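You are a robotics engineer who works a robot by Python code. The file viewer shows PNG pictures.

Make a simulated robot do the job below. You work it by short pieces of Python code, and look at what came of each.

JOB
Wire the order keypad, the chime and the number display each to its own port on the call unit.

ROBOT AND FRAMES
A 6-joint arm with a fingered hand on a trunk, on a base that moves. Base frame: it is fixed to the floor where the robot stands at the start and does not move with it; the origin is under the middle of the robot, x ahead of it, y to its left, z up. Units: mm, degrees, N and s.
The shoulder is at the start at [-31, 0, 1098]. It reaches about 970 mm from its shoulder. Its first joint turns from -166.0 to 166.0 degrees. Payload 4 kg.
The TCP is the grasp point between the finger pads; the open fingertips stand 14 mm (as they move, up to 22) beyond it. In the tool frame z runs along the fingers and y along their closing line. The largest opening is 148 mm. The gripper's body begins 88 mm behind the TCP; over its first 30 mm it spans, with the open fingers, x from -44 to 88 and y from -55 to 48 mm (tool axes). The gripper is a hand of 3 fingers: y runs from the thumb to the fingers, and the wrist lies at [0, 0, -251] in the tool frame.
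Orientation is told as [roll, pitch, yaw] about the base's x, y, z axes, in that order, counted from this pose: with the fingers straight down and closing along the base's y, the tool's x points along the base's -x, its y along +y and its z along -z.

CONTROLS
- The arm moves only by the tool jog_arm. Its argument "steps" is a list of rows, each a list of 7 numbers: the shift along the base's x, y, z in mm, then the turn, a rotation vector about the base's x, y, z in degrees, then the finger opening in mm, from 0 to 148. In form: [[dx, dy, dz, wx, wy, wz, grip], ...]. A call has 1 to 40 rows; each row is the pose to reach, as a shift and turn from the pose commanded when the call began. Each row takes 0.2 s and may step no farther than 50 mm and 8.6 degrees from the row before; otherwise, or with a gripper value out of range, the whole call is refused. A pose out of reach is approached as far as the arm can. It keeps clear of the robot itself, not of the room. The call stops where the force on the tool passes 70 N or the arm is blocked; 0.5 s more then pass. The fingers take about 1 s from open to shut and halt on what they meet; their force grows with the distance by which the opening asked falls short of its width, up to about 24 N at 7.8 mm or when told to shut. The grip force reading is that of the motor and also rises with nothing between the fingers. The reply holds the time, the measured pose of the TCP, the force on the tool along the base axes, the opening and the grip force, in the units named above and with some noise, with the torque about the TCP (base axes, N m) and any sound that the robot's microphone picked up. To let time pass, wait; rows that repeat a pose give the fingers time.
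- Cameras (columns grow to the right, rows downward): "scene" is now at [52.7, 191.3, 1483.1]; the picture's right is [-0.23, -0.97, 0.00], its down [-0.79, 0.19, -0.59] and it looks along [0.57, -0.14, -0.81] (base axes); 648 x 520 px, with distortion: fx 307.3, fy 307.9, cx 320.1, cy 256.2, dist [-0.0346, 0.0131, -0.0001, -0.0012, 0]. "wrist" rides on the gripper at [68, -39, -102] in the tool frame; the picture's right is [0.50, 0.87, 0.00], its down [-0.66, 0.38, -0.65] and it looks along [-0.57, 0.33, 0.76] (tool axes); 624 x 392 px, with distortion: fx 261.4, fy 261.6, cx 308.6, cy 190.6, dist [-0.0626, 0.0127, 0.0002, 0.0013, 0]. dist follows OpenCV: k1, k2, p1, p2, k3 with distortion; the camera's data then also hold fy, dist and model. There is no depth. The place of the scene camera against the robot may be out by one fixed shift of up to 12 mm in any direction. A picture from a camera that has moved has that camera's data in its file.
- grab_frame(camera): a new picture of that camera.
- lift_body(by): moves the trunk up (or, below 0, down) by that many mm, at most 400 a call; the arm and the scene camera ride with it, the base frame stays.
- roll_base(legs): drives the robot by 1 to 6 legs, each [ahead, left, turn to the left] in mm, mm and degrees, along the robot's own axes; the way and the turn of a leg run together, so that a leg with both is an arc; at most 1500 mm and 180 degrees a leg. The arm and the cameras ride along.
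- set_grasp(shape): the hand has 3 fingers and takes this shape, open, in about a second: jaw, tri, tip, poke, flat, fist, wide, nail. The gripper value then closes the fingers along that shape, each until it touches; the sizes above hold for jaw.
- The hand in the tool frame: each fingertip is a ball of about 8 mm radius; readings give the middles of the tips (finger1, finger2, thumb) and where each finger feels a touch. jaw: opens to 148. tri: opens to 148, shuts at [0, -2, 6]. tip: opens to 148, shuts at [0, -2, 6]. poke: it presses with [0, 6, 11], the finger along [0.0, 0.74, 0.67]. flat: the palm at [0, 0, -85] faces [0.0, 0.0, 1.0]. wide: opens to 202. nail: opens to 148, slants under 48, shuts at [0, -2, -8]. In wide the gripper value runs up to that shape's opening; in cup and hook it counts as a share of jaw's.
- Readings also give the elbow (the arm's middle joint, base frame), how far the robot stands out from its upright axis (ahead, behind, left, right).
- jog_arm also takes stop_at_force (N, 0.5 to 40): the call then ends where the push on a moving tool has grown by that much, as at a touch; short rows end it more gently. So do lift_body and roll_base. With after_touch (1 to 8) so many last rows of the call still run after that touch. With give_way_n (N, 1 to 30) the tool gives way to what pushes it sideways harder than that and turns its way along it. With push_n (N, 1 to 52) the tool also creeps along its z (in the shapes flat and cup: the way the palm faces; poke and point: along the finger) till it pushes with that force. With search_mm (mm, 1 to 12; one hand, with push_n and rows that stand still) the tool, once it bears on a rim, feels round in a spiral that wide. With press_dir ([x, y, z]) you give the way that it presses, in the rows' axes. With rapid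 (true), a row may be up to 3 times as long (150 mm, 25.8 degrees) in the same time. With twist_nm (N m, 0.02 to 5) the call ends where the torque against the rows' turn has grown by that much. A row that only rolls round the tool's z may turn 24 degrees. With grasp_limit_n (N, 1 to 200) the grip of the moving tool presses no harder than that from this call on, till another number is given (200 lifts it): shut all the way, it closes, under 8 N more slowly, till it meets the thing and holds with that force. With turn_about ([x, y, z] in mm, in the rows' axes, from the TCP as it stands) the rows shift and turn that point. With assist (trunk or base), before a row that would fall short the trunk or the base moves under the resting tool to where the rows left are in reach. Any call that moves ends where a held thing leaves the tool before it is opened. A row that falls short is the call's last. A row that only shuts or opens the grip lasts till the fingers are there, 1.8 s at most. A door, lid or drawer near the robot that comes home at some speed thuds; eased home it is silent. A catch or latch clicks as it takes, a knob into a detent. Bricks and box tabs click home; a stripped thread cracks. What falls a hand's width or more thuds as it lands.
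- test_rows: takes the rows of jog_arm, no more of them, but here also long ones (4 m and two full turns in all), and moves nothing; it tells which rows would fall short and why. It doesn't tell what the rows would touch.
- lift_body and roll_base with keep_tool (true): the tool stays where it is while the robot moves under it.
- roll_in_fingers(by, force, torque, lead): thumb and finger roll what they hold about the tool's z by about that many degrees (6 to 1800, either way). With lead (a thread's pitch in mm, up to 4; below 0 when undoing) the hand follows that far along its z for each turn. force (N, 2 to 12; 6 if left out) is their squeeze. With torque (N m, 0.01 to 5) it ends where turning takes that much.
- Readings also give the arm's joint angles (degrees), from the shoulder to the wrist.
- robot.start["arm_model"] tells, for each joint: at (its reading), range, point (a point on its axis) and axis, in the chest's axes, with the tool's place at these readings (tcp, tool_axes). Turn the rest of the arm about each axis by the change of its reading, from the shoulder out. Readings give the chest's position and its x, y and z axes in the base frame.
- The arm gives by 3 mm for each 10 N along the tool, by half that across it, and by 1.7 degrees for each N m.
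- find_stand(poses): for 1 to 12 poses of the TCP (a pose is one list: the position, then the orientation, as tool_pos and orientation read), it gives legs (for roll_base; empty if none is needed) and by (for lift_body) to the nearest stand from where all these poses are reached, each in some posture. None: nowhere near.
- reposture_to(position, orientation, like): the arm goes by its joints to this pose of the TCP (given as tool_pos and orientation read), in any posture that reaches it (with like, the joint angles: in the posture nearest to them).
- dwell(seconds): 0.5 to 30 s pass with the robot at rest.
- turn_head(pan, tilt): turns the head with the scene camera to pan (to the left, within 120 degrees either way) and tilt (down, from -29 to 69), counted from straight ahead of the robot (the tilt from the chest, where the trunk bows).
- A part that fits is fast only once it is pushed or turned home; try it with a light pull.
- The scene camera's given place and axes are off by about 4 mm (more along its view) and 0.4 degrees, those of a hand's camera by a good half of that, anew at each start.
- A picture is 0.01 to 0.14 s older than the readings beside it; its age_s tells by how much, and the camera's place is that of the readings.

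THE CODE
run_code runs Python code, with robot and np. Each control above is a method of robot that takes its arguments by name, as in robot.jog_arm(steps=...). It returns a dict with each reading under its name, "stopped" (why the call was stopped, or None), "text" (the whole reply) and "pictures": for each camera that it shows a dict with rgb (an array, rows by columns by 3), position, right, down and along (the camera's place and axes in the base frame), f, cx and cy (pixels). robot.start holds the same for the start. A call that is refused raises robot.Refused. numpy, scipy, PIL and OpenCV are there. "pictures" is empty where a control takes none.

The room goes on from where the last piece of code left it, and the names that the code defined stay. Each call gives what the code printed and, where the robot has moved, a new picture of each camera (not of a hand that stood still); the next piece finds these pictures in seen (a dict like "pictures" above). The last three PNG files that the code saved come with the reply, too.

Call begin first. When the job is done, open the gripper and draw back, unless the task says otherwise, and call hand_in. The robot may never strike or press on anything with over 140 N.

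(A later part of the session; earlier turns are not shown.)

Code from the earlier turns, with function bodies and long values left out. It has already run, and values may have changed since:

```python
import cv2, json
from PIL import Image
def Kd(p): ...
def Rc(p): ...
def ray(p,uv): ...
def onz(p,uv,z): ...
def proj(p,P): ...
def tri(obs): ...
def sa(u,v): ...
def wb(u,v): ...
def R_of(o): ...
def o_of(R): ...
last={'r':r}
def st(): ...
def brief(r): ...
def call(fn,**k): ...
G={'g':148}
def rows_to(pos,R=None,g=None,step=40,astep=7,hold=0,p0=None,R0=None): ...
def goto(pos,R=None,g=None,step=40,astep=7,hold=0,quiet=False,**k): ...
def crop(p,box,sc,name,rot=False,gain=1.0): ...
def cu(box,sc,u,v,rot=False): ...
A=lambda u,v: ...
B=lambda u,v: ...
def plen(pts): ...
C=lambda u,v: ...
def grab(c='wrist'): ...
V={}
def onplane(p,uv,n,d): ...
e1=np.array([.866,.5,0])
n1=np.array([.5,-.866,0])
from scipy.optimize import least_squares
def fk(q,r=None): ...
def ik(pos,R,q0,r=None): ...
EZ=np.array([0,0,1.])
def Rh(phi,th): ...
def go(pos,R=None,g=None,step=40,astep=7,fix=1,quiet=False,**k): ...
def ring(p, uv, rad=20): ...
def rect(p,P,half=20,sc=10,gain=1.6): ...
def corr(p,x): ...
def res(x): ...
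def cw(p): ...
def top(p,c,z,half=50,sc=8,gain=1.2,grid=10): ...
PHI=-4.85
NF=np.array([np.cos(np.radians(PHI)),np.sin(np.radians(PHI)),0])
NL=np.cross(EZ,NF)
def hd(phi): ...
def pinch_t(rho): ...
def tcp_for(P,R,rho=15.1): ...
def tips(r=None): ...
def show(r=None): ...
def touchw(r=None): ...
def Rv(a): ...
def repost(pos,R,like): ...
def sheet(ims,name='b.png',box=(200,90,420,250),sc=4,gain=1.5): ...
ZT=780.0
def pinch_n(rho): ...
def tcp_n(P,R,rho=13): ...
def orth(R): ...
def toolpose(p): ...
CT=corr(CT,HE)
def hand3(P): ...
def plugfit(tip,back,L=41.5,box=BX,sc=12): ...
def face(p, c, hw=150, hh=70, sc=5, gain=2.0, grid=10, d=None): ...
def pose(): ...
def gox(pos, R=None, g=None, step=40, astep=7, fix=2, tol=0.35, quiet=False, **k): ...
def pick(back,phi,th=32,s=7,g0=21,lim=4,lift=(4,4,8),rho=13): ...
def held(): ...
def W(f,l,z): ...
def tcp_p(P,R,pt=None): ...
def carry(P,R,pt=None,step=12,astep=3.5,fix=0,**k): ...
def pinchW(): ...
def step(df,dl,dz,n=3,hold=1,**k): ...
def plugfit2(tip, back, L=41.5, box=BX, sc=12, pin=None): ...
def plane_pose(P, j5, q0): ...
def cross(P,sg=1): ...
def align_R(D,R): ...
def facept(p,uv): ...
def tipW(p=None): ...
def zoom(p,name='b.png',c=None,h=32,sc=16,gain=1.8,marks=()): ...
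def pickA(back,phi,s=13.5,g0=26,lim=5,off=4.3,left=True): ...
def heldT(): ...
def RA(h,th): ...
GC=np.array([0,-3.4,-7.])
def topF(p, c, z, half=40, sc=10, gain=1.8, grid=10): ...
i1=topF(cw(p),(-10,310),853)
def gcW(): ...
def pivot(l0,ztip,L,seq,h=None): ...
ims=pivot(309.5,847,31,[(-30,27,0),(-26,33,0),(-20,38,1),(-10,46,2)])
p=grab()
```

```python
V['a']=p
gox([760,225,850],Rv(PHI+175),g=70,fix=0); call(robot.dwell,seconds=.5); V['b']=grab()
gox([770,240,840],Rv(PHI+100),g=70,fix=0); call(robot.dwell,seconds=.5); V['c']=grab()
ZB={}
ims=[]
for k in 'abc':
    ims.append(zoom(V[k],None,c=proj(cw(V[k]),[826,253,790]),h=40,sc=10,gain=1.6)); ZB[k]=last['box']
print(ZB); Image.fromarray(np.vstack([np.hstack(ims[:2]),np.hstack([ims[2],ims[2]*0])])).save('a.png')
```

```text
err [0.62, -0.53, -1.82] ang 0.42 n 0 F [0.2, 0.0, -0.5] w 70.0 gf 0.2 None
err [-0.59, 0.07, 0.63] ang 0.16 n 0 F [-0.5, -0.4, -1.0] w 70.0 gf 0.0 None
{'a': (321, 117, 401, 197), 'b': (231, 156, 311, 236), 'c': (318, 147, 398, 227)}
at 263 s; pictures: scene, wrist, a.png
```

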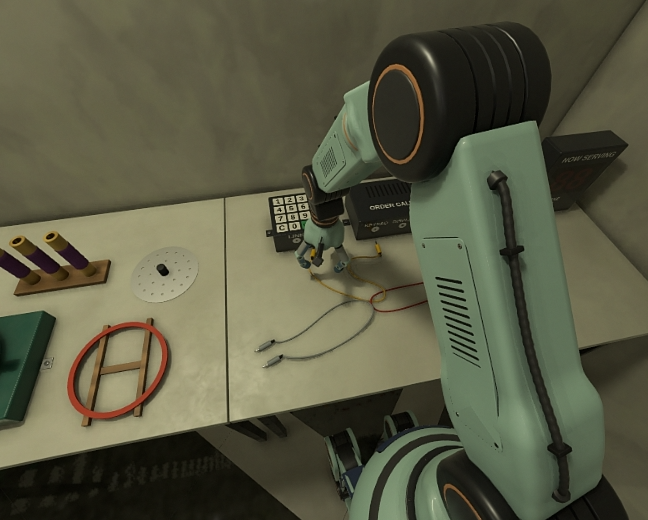

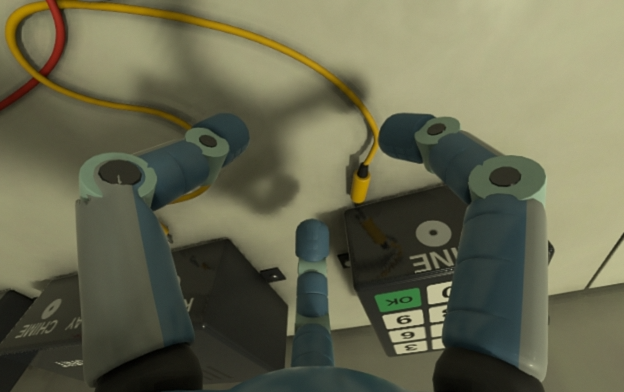

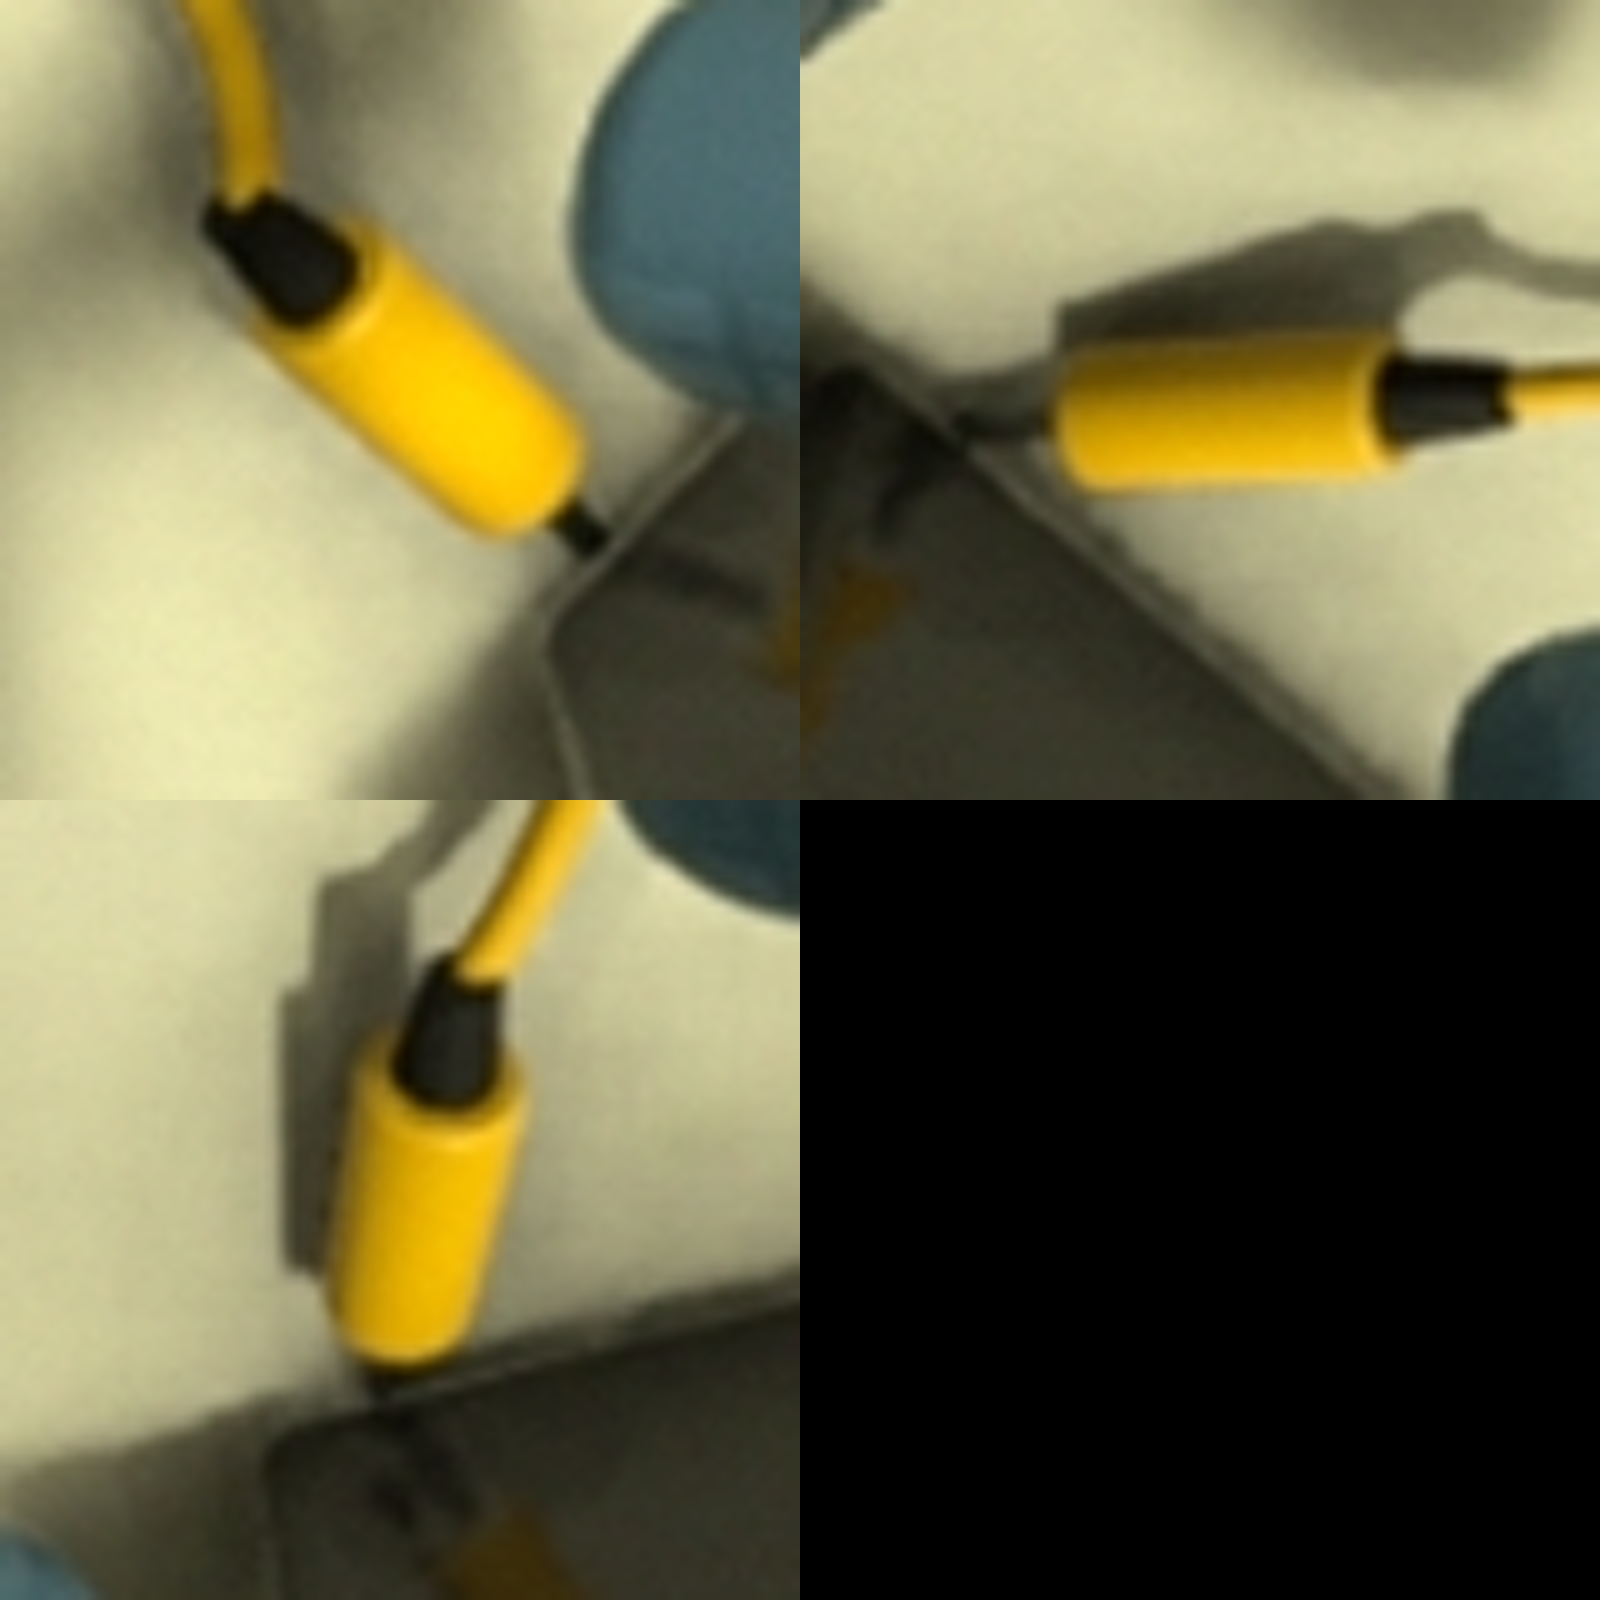

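```python
o={'tip':[('a',(597,545)),('b',(165,428)),('c',(378,590))],'back':[('a',(312,285)),('b',(590,398)),('c',(445,275))],'boot':[('a',(236,208)),('b',(708,395)),('c',(470,175))]}
Q={}
for n,l in o.items():
    X,e=tri([(cw(V[k]),cu(ZB[k],10,*uv)) for k,uv in l]); Q[n]=X; print(n,X,e,round(X@NF-826.6,1))
d=Q['tip']-Q['boot']; print(np.linalg.norm(d),np.linalg.norm(Q['tip']-Q['back']),np.degrees(np.arctan2(d[1],d[0])),np.degrees(np.arcsin(-d[2]/np.linalg.norm(d))))
```

```text
tip [849.6 244.8 783.5] [array([-0.7,  0.1]), array([-0.7,  0.3]), array([ 0.7, -0.5])] -0.8
back [812.7 259.9 792.6] [array([-0.4,  0.1]), array([-0.6,  0.5]), array([ 0.2, -0.7])] -38.8
boot [803.7 264.  794.9] [array([-0.5, -0.2]), array([-0.6,  0.4]), array([ 0.2, -0.4])] -48.1
51.060632926280526 40.90363234395538 -22.789179376725457 12.87281235286981
at 263 s; pictures: none, as the robot has not moved
```

```python
R=Rv(20+30); c=np.array([757,271,ZT])+2.5*hd(110)
gox(c+[0,0,40],R,g=24,fix=0); gox(c+[0,0,14],R,g=24,fix=1)
r=call(robot.jog_arm,steps=[[0,0,-1.5*(i+1),0,0,0,24] for i in range(12)],stop_at_force=3); brief(r); ims=[grab()['rgb']]
r=call(robot.jog_arm,steps=[[0,0,0,0,0,0,0]]*4,push_n=3,grasp_limit_n=5); brief(r); G['g']=0; heldT(); ims.append(grab()['rgb'])
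r=call(robot.jog_arm,steps=[[0,0,2.5,0,0,0,0]]+[[-5*i,1.5*i,3,0,0,0,0] for i in range(1,12)]); brief(r); heldT(); ims.append(grab()['rgb'])
sheet(ims,box=(150,90,480,300),sc=2)
```

```text
err [0.42, -0.63, -1.11] ang 0.28 n 0 F [0.8, 0.1, -0.8] w 23.6 gf 0.1 None
err [-0.21, -1.0, 1.77] ang 0.32 n 1 F [-0.6, 0.1, -0.5] w 23.6 gf 0.1 None
t 269.7 pos [756.9, 274.1, 778.7] o [-0.1, -0.1, -99.6] F [0.3, -0.8, 0.1] M [-0.01, 0.01, 0.0] w 23.7 gf 0.1 stop stopped in row 11: the force on the tool changed by as much as was asked; the commanded pose now lies on the row's line, as far along as the tool got
t 271.8 pos [757.5, 274.5, 781.1] o [-0.1, -0.2, -99.6] F [-1.5, 0.3, 2.9] M [-0.01, 0.0, 0.03] w 0.1 gf 4.9 stop None
touch [[7.0, 3.9, 1.8], None, None] tips [[8.1, 4.3, -6.6], [-6.7, 4.4, -6.9], [0.1, -8.1, -7.2]]
t 274.6 pos [700.8, 290.3, 783.0] o [-0.1, -0.1, -99.6] F [1.2, -1.2, 0.3] M [-0.01, 0.02, -0.01] w 0.1 gf 4.6 stop None
touch None tips [[8.1, 4.3, -6.6], [-6.7, 4.4, -6.9], [0.1, -8.1, -7.2]]
at 275 s; pictures: scene, wrist, b.png
```

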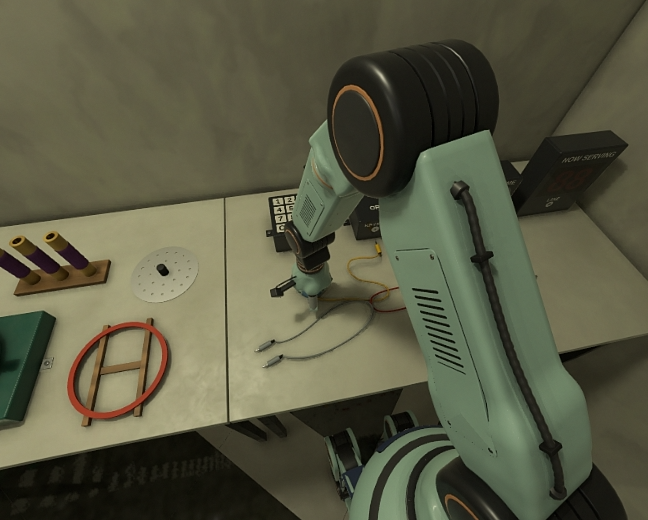

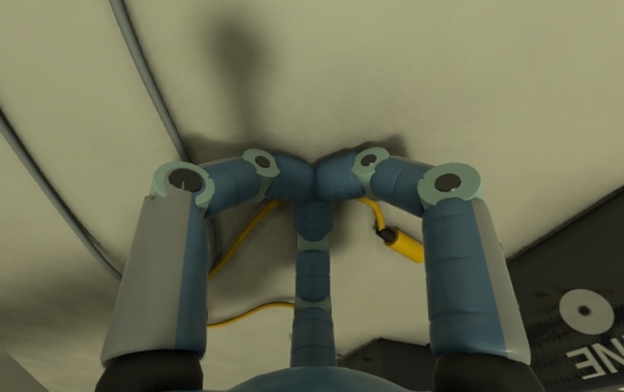

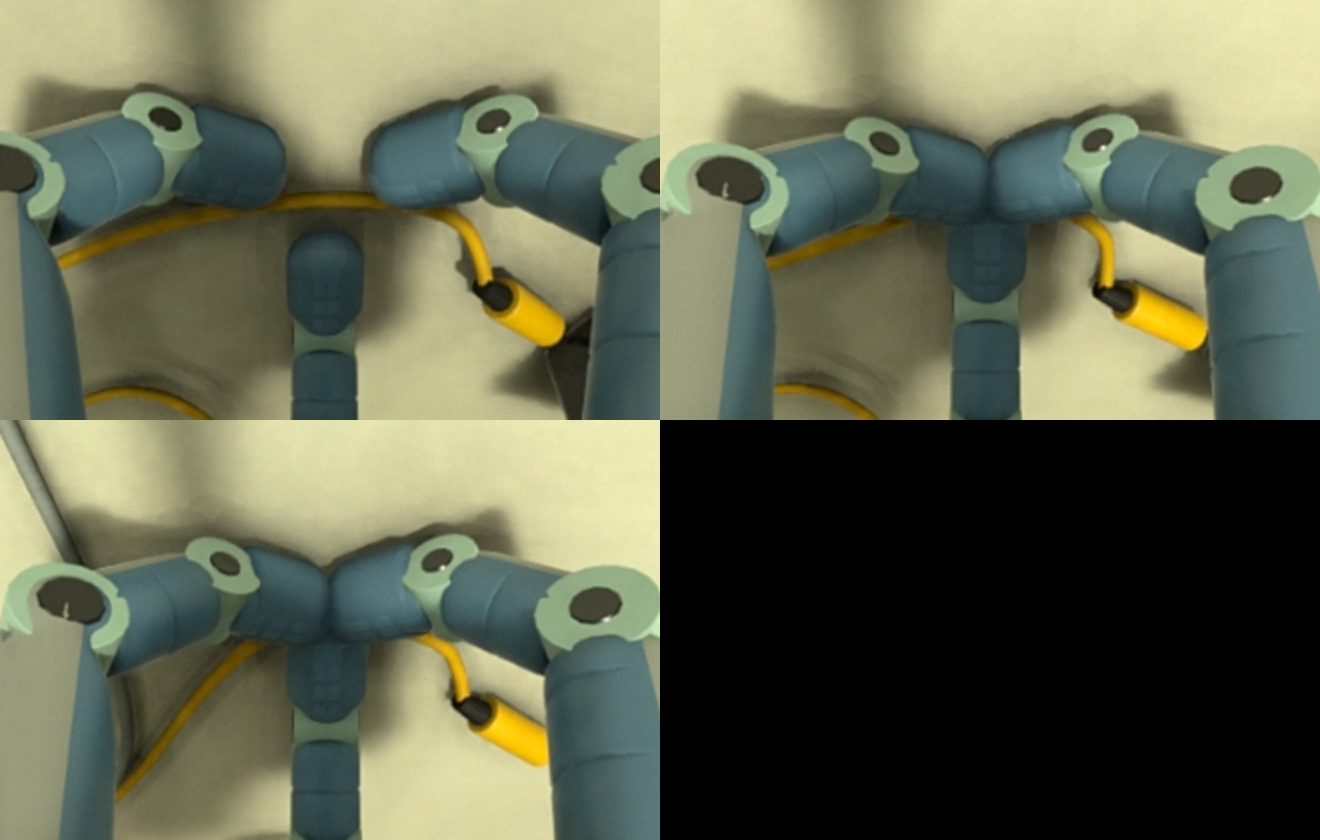

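```python
r=call(robot.jog_arm,steps=[[0,0,-1.5,0,0,0,0],[0,0,-1.5,0,0,0,24],[0,0,-1.5,0,0,0,24]]); G['g']=24
r=call(robot.jog_arm,steps=[[0,0,8,0,0,0,24],[0,0,25,0,0,0,40],[0,0,45,0,0,0,60]]); G['g']=60
gox([755,275,825],Rv(-15+60),g=60,fix=0); call(robot.dwell,seconds=.5); p=grab()
Image.fromarray(top(cw(p),(755,275),ZT+6,half=60,sc=8)).save('a.png')
```

```text
err [0.45, -0.59, -0.92] ang 0.28 n 0 F [-0.3, -0.1, 0.0] w 59.0 gf 0.1 None
at 279 s; pictures: scene, wrist, a.png
```

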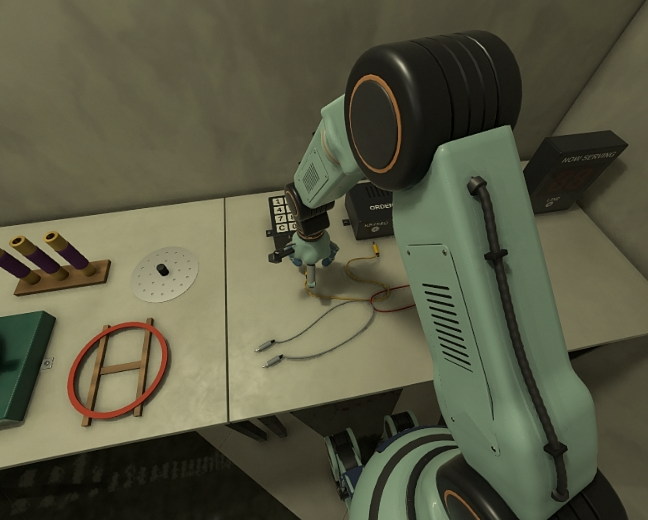

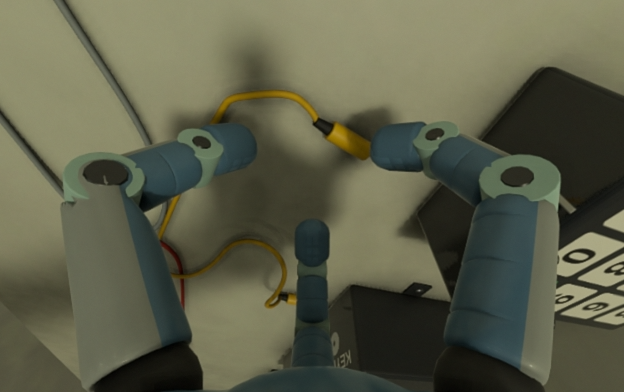

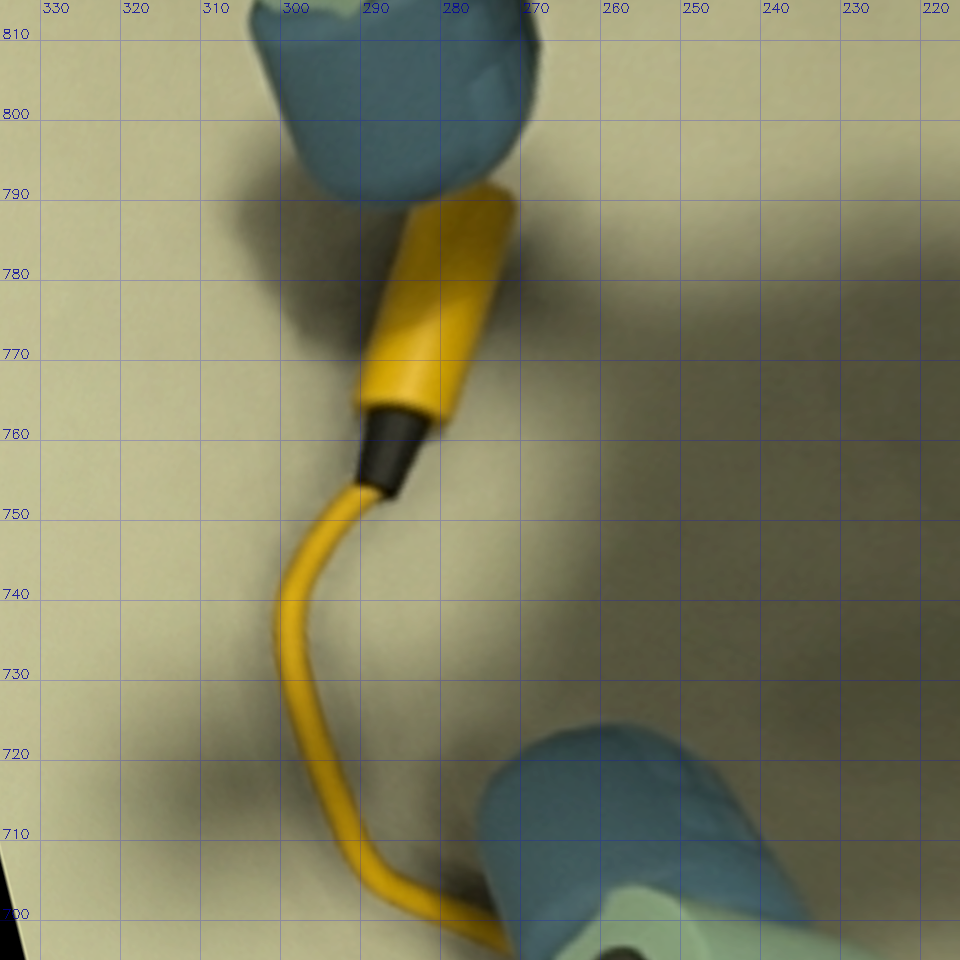

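```python
def lay(g=27):
    r=call(robot.jog_arm,steps=[[0,0,-1.5*(i+1),0,0,0,0] for i in range(12)],stop_at_force=2.5); brief(r)
    r=call(robot.jog_arm,steps=[[0,0,0.7,0,0,0,g]]*2); G['g']=g
    r=call(robot.jog_arm,steps=[[0,0,0,0,0,0,g]]*2+[[0,0,8,0,0,0,g],[0,0,22,0,0,0,g],[0,0,40,0,0,0,g+15]]); G['g']=g+15
def turn_about(Pw,ang,n=None,shift=(0,0,0)):
    t,R=pose(); n=n or int(np.ceil(abs(ang)/5)); n=max(n,int(np.ceil(np.linalg.norm(shift)/8)))
    rows=[[shift[0]*(i+1)/n,shift[1]*(i+1)/n,shift[2]*(i+1)/n,0,0,ang*(i+1)/n,G['g']] for i in range(n)]
    return call(robot.jog_arm,steps=rows,turn_about=[float(Pw[0]-t[0]),float(Pw[1]-t[1]),0.])
r=pickA((763.3,284.7),-16.3,s=14.5)
if not r['stopped']:
    r=turn_about((753.5,288),55); brief(r); lay()
    gox([760,295,825],Rv(38+60),g=75,fix=0); call(robot.dwell,seconds=.5); p=grab()
    Image.fromarray(top(cw(p),(755,295),ZT+6,half=60,sc=8)).save('a.png')
```

```text
err [-0.52, 3.09, 1.75] ang 0.10 n 0 F [-0.2, -0.4, 0.5] w 25.5 gf 0.0 None
err [-0.09, -0.03, 0.31] ang 0.22 n 2 F [-0.4, -0.3, -0.6] w 25.5 gf 0.0 None
t 286.2 pos [774.4, 276.7, 779.3] o [0.2, 0.1, 163.6] F [0.4, 0.3, 1.2] M [0.02, -0.01, -0.03] w 25.8 gf 0.0 stop stopped in row 10: the force on the tool changed by as much as was asked; the commanded pose now lies on the row's line, as far along as the tool got
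t 287.3 pos [774.4, 276.7, 778.9] o [0.2, 0.1, 163.6] F [1.4, 0.4, 1.1] M [0.03, -0.01, 0.03] w 26.8 gf 0.0 stop None
[[787.0, 264.4, 0.2], [756.0, 272.9, -0.1], [780.6, 297.2, 0.3]]
t 288.6 pos [773.7, 276.6, 778.8] o [0.1, 0.1, 163.6] F [0.2, -0.4, 1.2] M [0.06, -0.04, 0.0] w 17.5 gf 4.9 stop None
t 289.4 pos [773.8, 277.1, 787.8] o [0.2, 0.1, 163.6] F [0.2, -0.2, -0.9] M [0.0, 0.02, 0.02] w 16.8 gf 5.0 stop None
touch [[10.9, 1.5, -8.5], [-12.4, 0.8, -8.5], [-0.1, -9.9, -6.9]] tips [[10.3, 8.2, -9.8], [-12.1, 7.5, -10.1], [0.5, -16.1, -8.9]]
t 291.9 pos [773.9, 300.1, 788.3] o [0.4, 0.1, -141.5] F [-0.3, -0.1, 0.5] M [-0.04, 0.01, 0.03] w 16.8 gf 4.5 stop None
t 294.1 pos [774.5, 299.4, 778.5] o [0.2, 0.0, -141.6] F [0.1, -0.9, 0.9] M [0.04, 0.03, -0.01] w 17.1 gf 4.7 stop stopped in row 9: the force on the tool changed by as much as was asked; the commanded pose now lies on the row's line, as far along as the tool got
err [1.68, 0.3, -2.1] ang 0.24 n 0 F [-0.1, 0.1, 0.6] w 74.6 gf 0.0 None
at 300 s; pictures: scene, wrist, b.png, a.png
```

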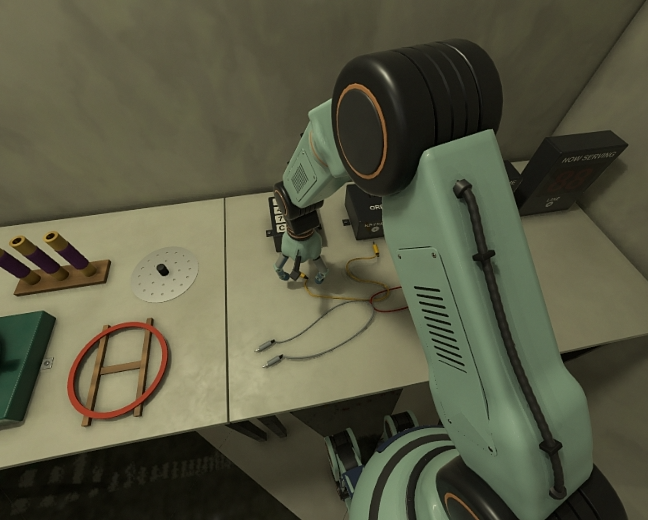

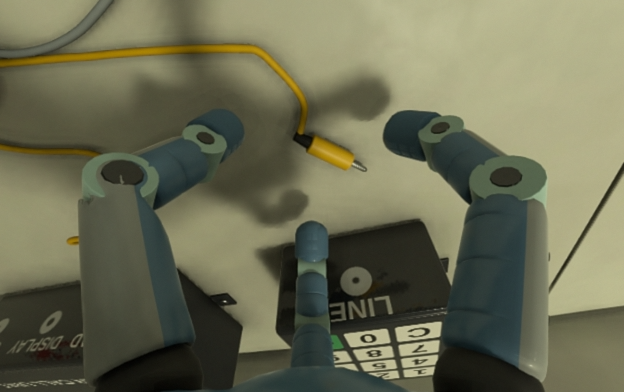

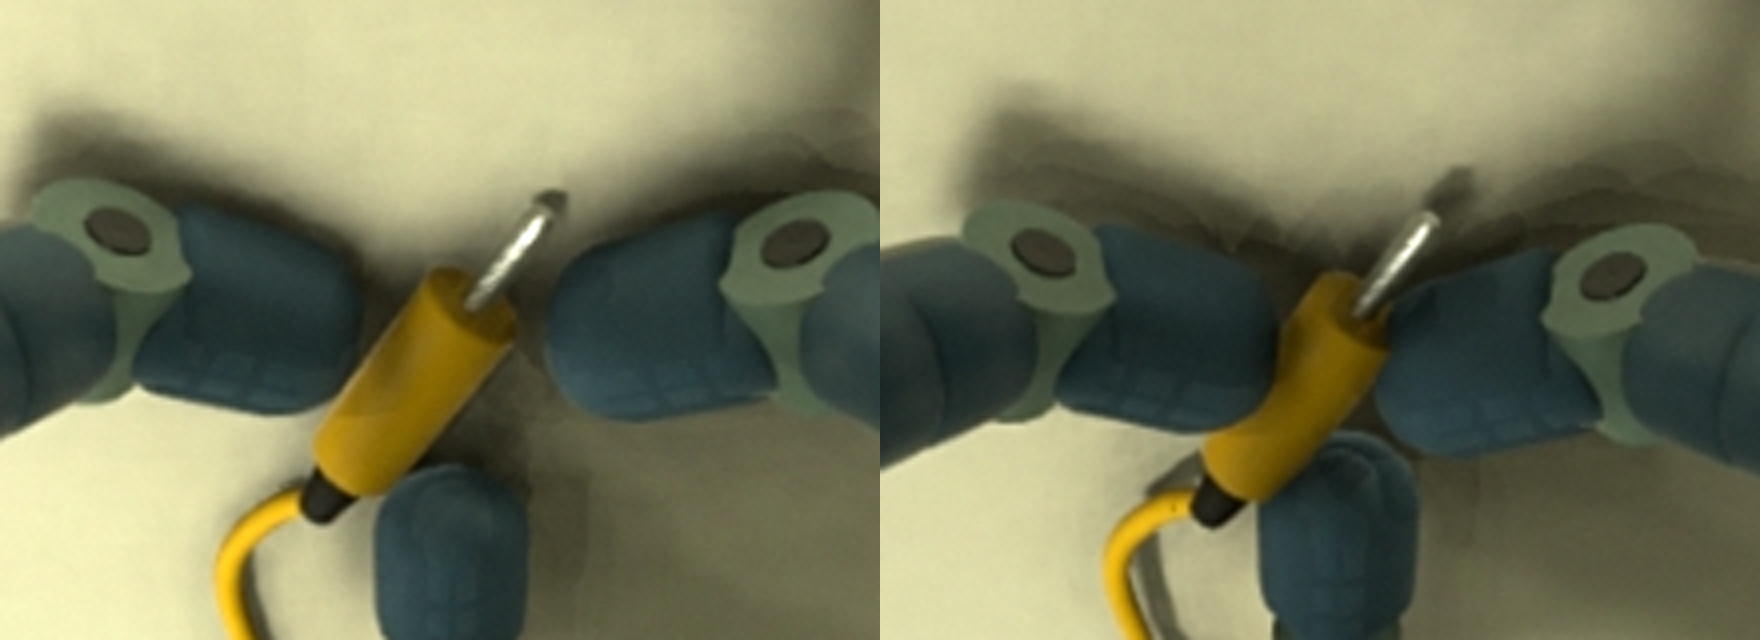

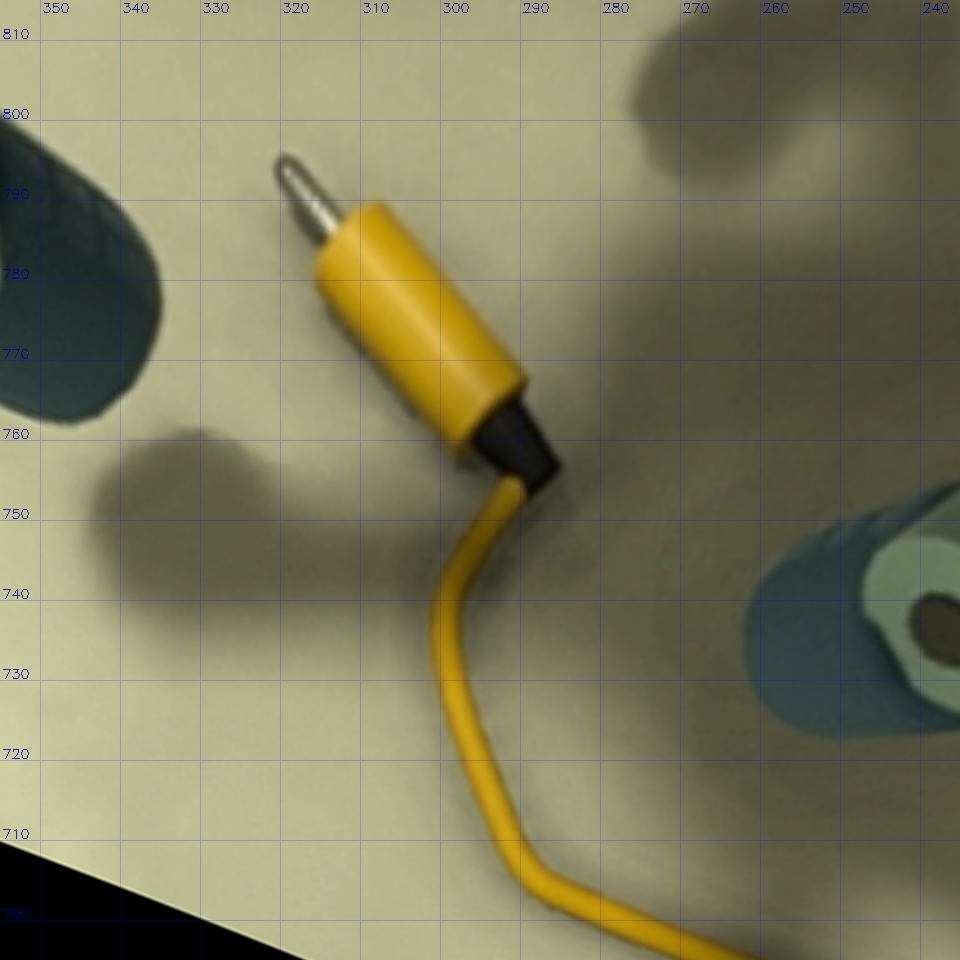

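```python
def RB(h,th=0):
    # thumb behind the plug, finger1 front left, finger2 front right; th = lean back
    f=hd(h); t=np.radians(th); y=f*np.cos(t)+EZ*np.sin(t); z=f*np.sin(t)-EZ*np.cos(t); return np.array([np.cross(y,z),y,z]).T
print(np.abs(RB(39)-Rv(99)).max())
def pickB(back,phi,s=-3,g0=26,lim=4,th=0):
    c=np.array([back[0],back[1],ZT])+s*hd(phi); R=RB(phi,th)
    gox(c+[0,0,28],R,g=g0,fix=0)
    gox(c+[0,0,13],R,g=g0,fix=2,tol=.8)
    r=call(robot.jog_arm,steps=[[0,0,-1.5*(i+1),0,0,0,g0] for i in range(13)],stop_at_force=3); brief(r)
    r=call(robot.jog_arm,steps=[[0,0,0,0,0,0,g0]]*3,push_n=3); brief(r); print(touchw())
    ims=[grab()['rgb']]
    r=call(robot.jog_arm,steps=[[0,0,0,0,0,0,0]]*4,push_n=3,grasp_limit_n=lim); brief(r); G['g']=0; heldT(); ims.append(grab()['rgb'])
    r=call(robot.jog_arm,steps=[[0,0,4,0,0,0,0],[0,0,10,0,0,0,0],[0,0,10,0,0,0,0]]); brief(r); heldT(); ims.append(grab()['rgb'])
    r=call(robot.dwell,seconds=2); heldT(); ims.append(grab()['rgb'])
    sheet(ims,box=(220,110,440,270)); return r
r=pickB((763.2,293.5),39.2)
```

```text
0.0
err [-1.74, -2.38, -0.71] ang 0.22 n 0 F [-0.4, 0.6, 0.1] w 40.9 gf 0.0 None
err [0.7, 0.99, -0.45] ang 0.39 n 2 F [0.7, -0.2, 0.1] w 26.3 gf 0.1 None
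t 306.2 pos [761.7, 293.1, 780.2] o [-0.2, -0.2, -50.5] F [-0.6, -0.1, 1.2] M [-0.01, 0.02, 0.0] w 26.3 gf 0.1 stop stopped in row 12: the force on the tool changed by as much as was asked; the commanded pose now lies on the row's line, as far along as the tool got
t 306.9 pos [761.8, 293.0, 780.0] o [-0.2, -0.2, -50.5] F [0.2, 0.7, 3.2] M [0.01, -0.03, -0.01] w 26.4 gf 0.1 stop None
[None, [779.0, 287.6, 1.4], [745.4, 279.5, 0.1]]
t 308.0 pos [762.5, 291.8, 779.3] o [-0.2, -0.2, -50.5] F [0.2, -1.8, 2.2] M [0.0, 0.0, -0.01] w 13.3 gf 3.8 stop None
touch [[8.5, 7.2, -6.5], [-6.2, 6.0, -5.8], [-0.1, -10.1, -6.8]] tips [[12.8, 6.7, -9.1], [-12.0, 7.2, -8.9], [0.6, -13.8, -9.1]]
t 308.7 pos [762.2, 294.3, 786.4] o [-0.2, -0.2, -50.5] F [0.1, 0.1, 0.0] M [0.01, 0.0, 0.02] w 12.3 gf 4.0 stop None
touch [[5.9, 6.8, -7.1], [-5.0, 5.3, -6.5], [0.8, -7.1, -7.5]] tips [[11.3, 7.3, -8.2], [-11.9, 5.9, -8.4], [-0.1, -12.8, -8.7]]
touch [[5.6, 6.7, -8.0], [-6.0, 6.3, -6.9], [-0.3, -6.7, -8.7]] tips [[11.3, 7.3, -8.2], [-11.9, 5.9, -8.4], [-0.1, -12.8, -8.7]]
at 311 s; pictures: scene, wrist, b.png
```

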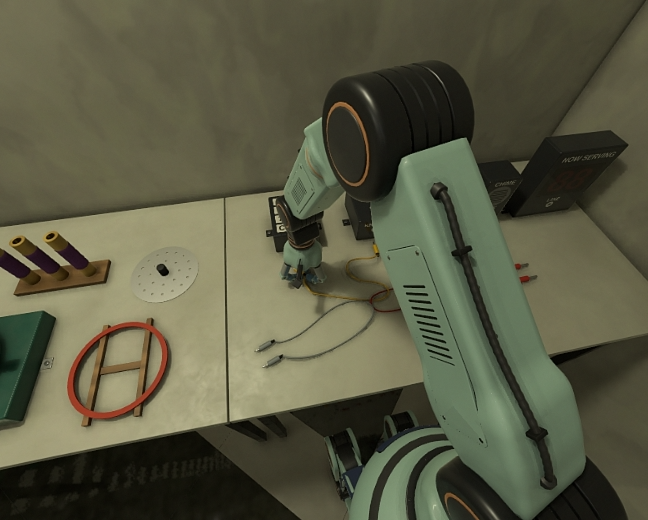

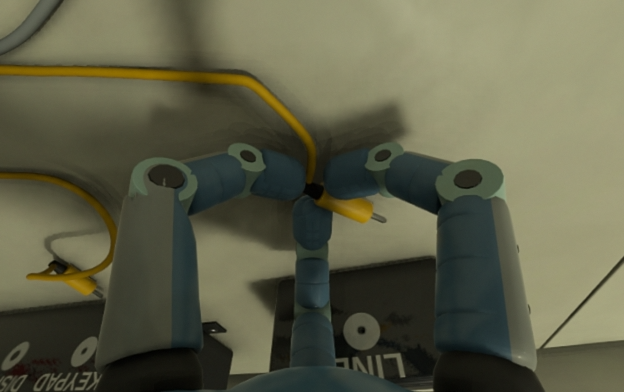

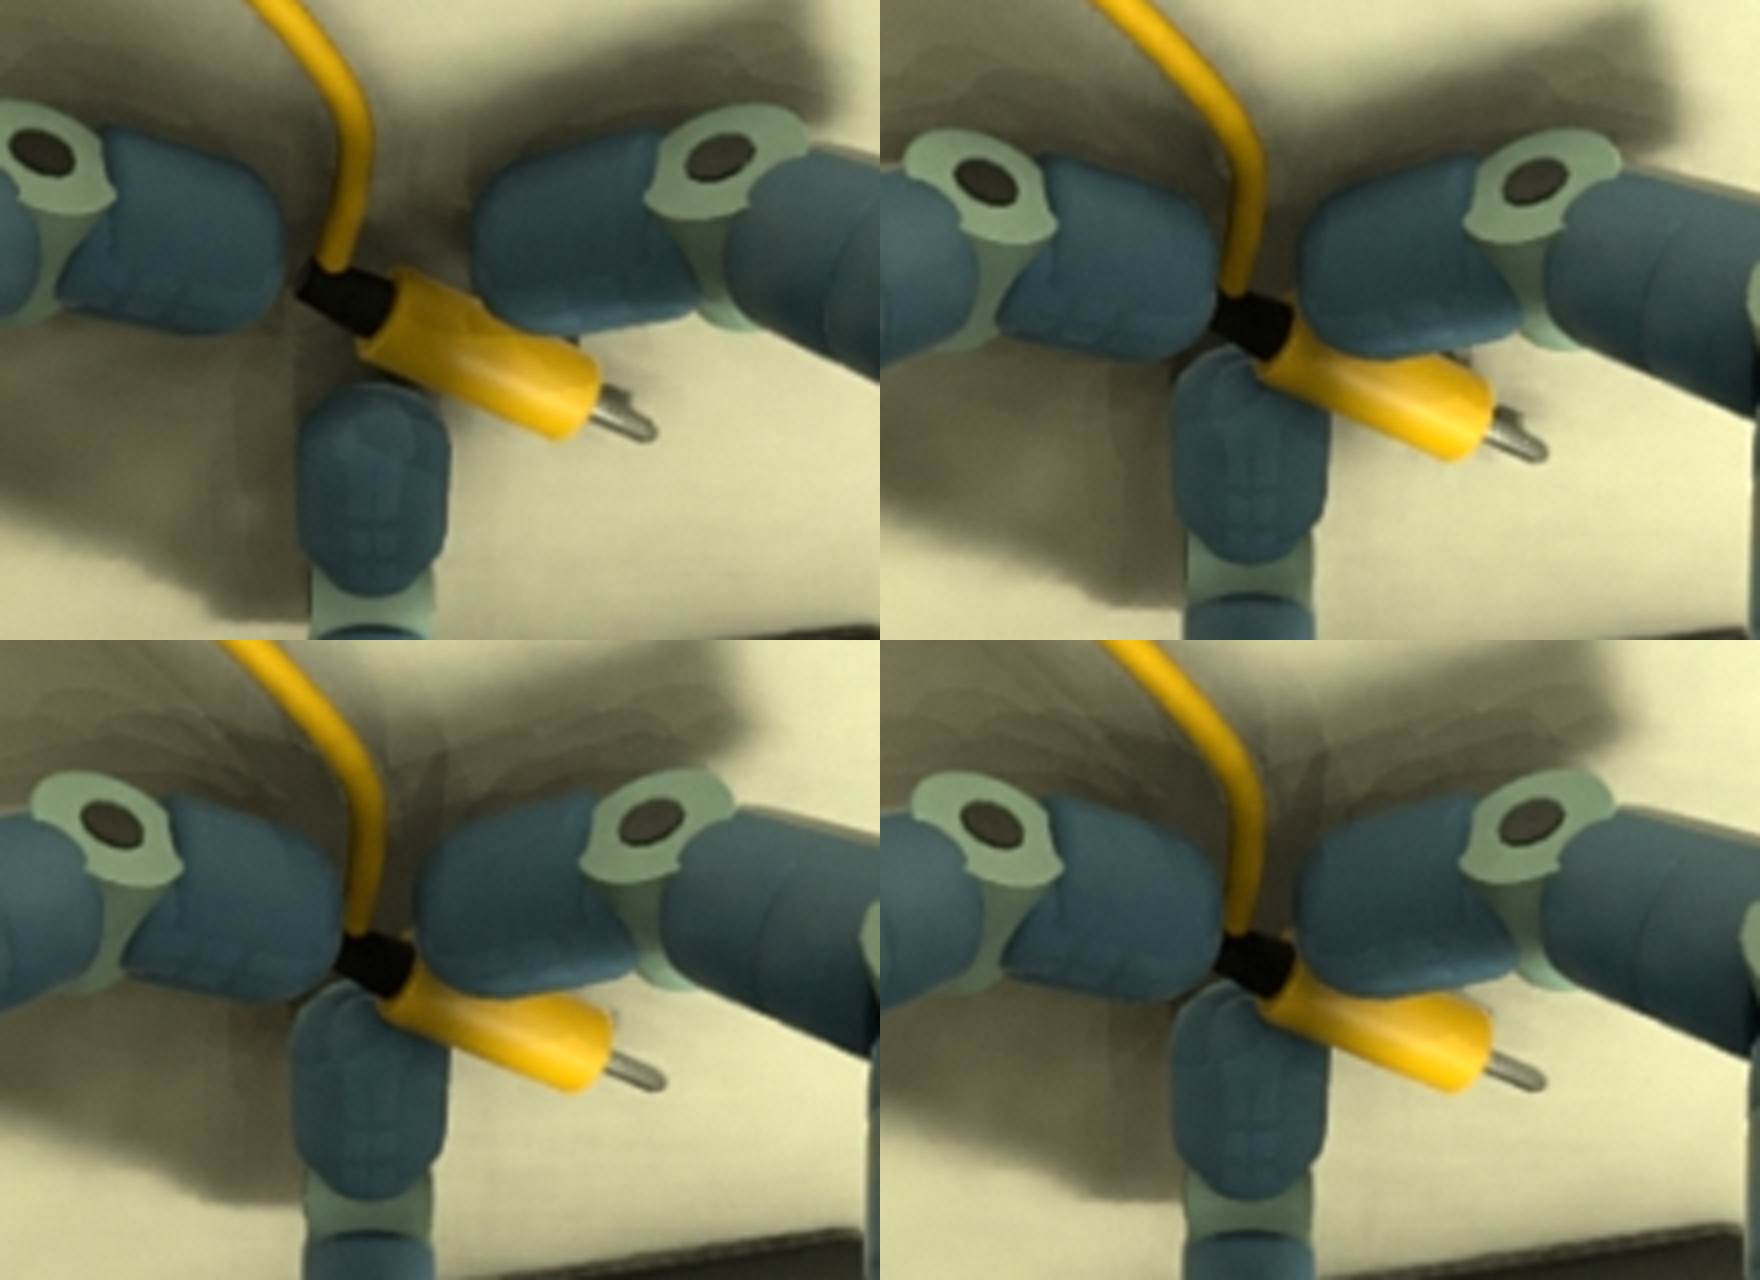

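```python
TB=np.array([0,44.5,-7.])
r=carry(W(826.6-45,365,815),RB(PHI+15),pt=TB,step=8,astep=4); heldT()
r=carry(W(827-16,362.6,825.6),RB(PHI),pt=TB,step=6,astep=3,fix=1); heldT()
p=grab(); BB=(295,170,425,260); crop(p,BB,12,'b.png',gain=1.8)
```

```text
err [0.37, -0.22, -1.05] ang 0.28 n 0 F [-0.6, 0.1, 0.3] w 12.3 gf 3.9 None
touch [[6.6, 7.0, -7.8], [-6.1, 5.8, -6.7], [-0.1, -7.5, -8.7]] tips [[11.3, 7.3, -8.2], [-11.9, 5.9, -8.4], [-0.1, -12.8, -8.7]]
err [-1.08, -0.28, -0.97] ang 0.29 n 1 F [-0.4, -0.1, -0.1] w 12.2 gf 4.3 None
touch [[6.3, 6.1, -8.1], [-4.0, 6.0, -6.7], [0.1, -6.9, -8.4]] tips [[11.3, 7.3, -8.2], [-11.9, 5.9, -8.4], [-0.1, -12.8, -8.7]]
at 315 s; pictures: scene, wrist, b.png
```

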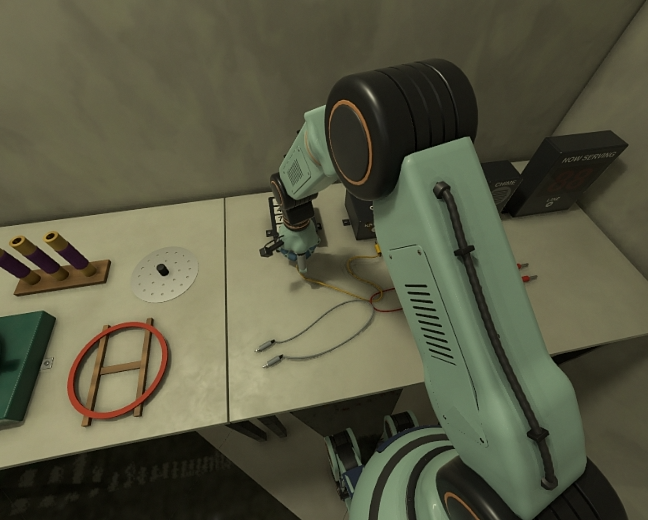

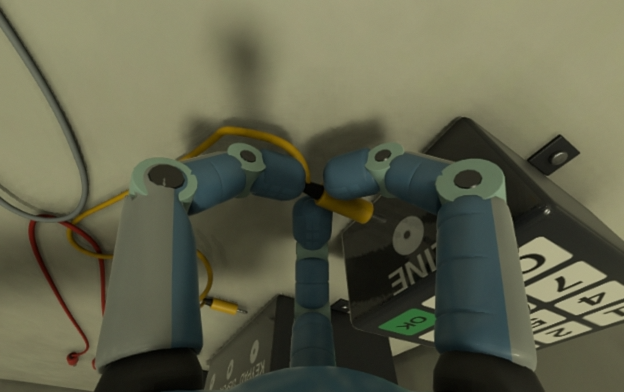

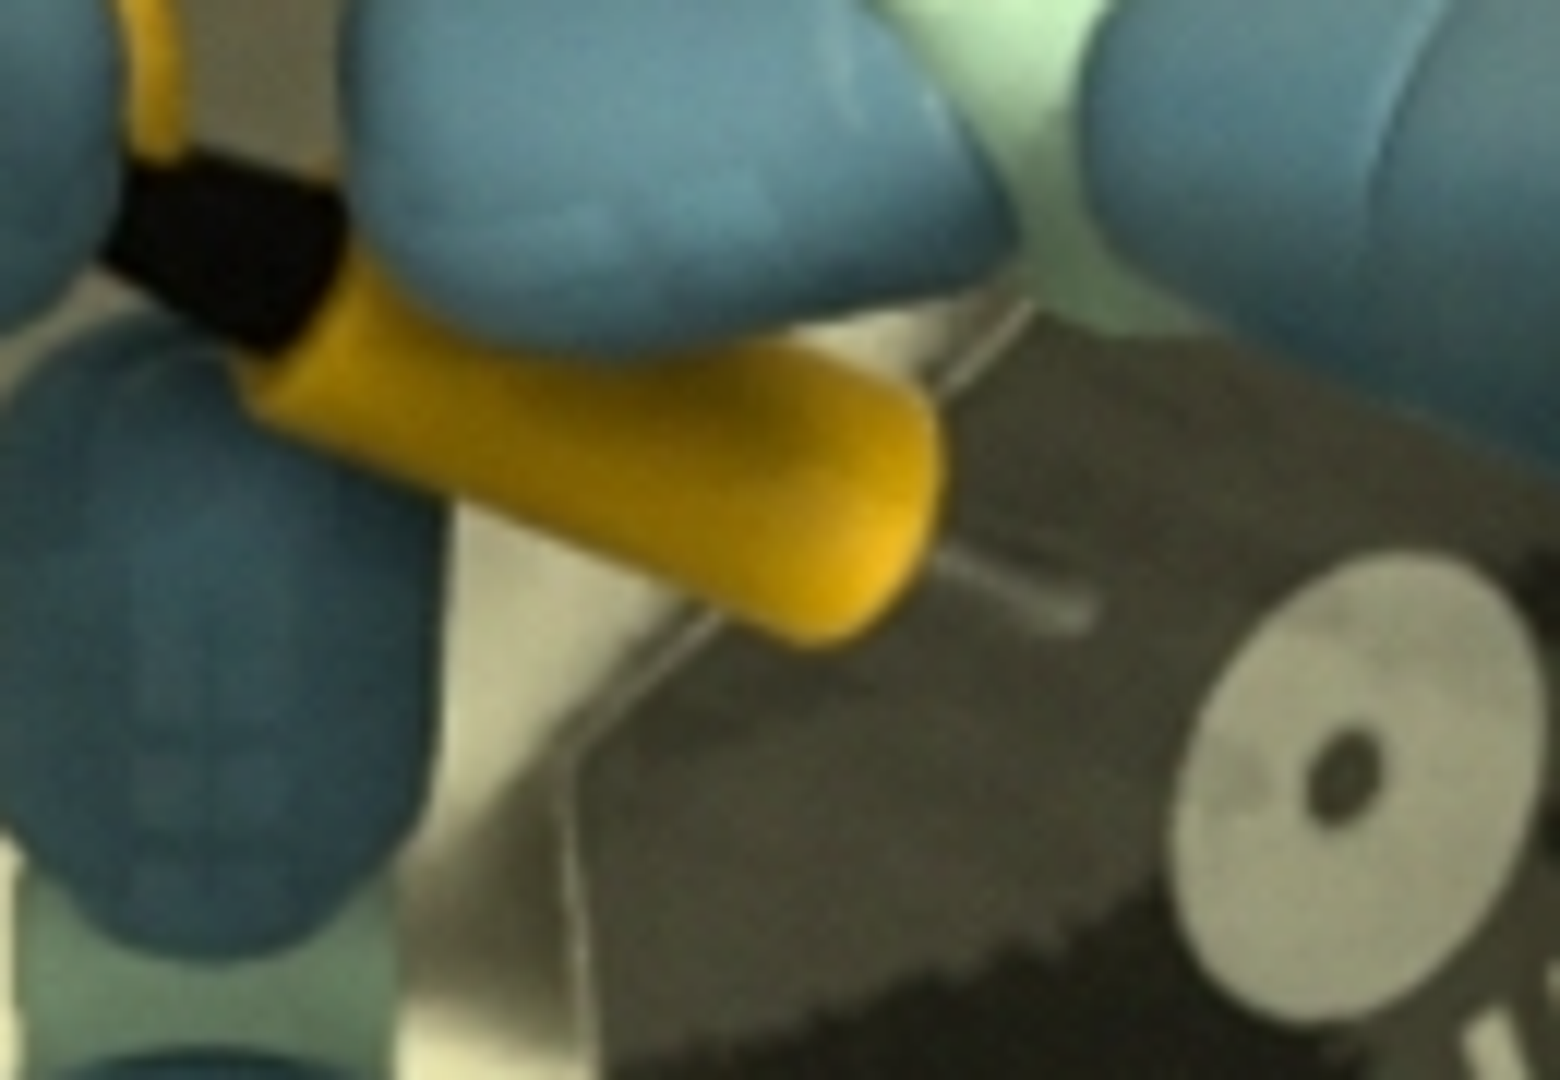

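```python
def fitB(tip,back,L=41.3,box=None,sc=12,pin=(0.3,6,-7)):
    box=box or BB; pin=np.array(pin,float)
    ot,vt=ray(CT,cu(box,sc,*tip)); ob,vb=ray(CT,cu(box,sc,*back))
    def f(x):
        T=ot+vt*x[0];Bk=ob+vb*x[1];d=T-Bk;l=np.linalg.norm(d);d=d/l
        e=Bk+d*(pin[1]-Bk[1])/d[1]-pin
        return [(l-L)/.4,e[0]/.7,e[2]/1.0,np.degrees(d[0])/4,np.degrees(d[2])/6]
    so=least_squares(f,[140,125]); T=ot+vt*so.x[0];Bk=ob+vb*so.x[1]; d=T-Bk
    print('tip',T,'back',Bk,'len %.1f nose-down %.1f yaw-left %.1f'%(np.linalg.norm(d),np.degrees(np.arcsin(d[2]/np.linalg.norm(d))),np.degrees(np.arcsin(d[0]/np.linalg.norm(d)))),'res',so.fun)
    return T,d/np.linalg.norm(d)
T,D=fitB((1098,612),(280,280))
for x in (-2,0,2): print(x,onplane(CT,cu(BB,12,1098,612),np.array([1.,0,0]),x))
q=ring(p,cu(BB,12,1350,785),rad=30); print(q,facept(p,q[0]),facept(p,cu(BB,12,1343,778)),tipW(p))
```

```text
tip [ 1.6 44.5 -6.8] back [ 0.2  3.2 -7.1] len 41.3 nose-down 0.5 yaw-left 2.0 res [ 0.  -0.1 -0.1  0.5  0.1]
-2 [-2.  49.1 -1.8]
0 [ 0.  46.5 -4.6]
2 [ 2.  44.  -7.3]
(array([407.7, 235.1]), 28.706180572509766, 40.382530212402344) [362.3 825.9] [361.7 825. ] [-16.6 363.9 824.2]
at 315 s; pictures: none, as the robot has not moved
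```

```python
HOLE=np.array([361.8,825.2]); FD=827.1
def axis_marks(p,hole,fd,ds=(0,2,4,6,8)):
    return [(proj(cw(p),W(fd-d,*hole)),(0,255,0)) for d in ds]
def approach(d,hole,n=2):
    for i in range(n):
        P=tipW(); e=np.array([-d+(FD-826.6)-P[0],hole[0]-P[1],hole[1]-P[2]])
        if np.abs(e).max()<0.3: break
        r=step(*e,n=max(2,int(np.abs(e).max()/3)))
        if r['stopped']: print(r['stopped']); break
    print('tip',tipW(),st()['wrist_force'])
approach(4,HOLE,3); p=last['p']; heldT()
zoom(p,marks=[(proj(CT,T),(255,0,0))]+axis_marks(p,HOLE,FD),h=30); print(last['box'])
```

```text
tip [ -3.6 361.7 824.3] [0.2, 0.4, -0.8]
touch [[6.1, 7.2, -7.7], [-4.8, 5.9, -6.5], [0.3, -6.5, -7.9]] tips [[11.3, 7.3, -8.2], [-11.9, 5.9, -8.4], [-0.1, -12.8, -8.7]]
(356, 190, 416, 250)
at 318 s; pictures: scene, wrist, b.png
```

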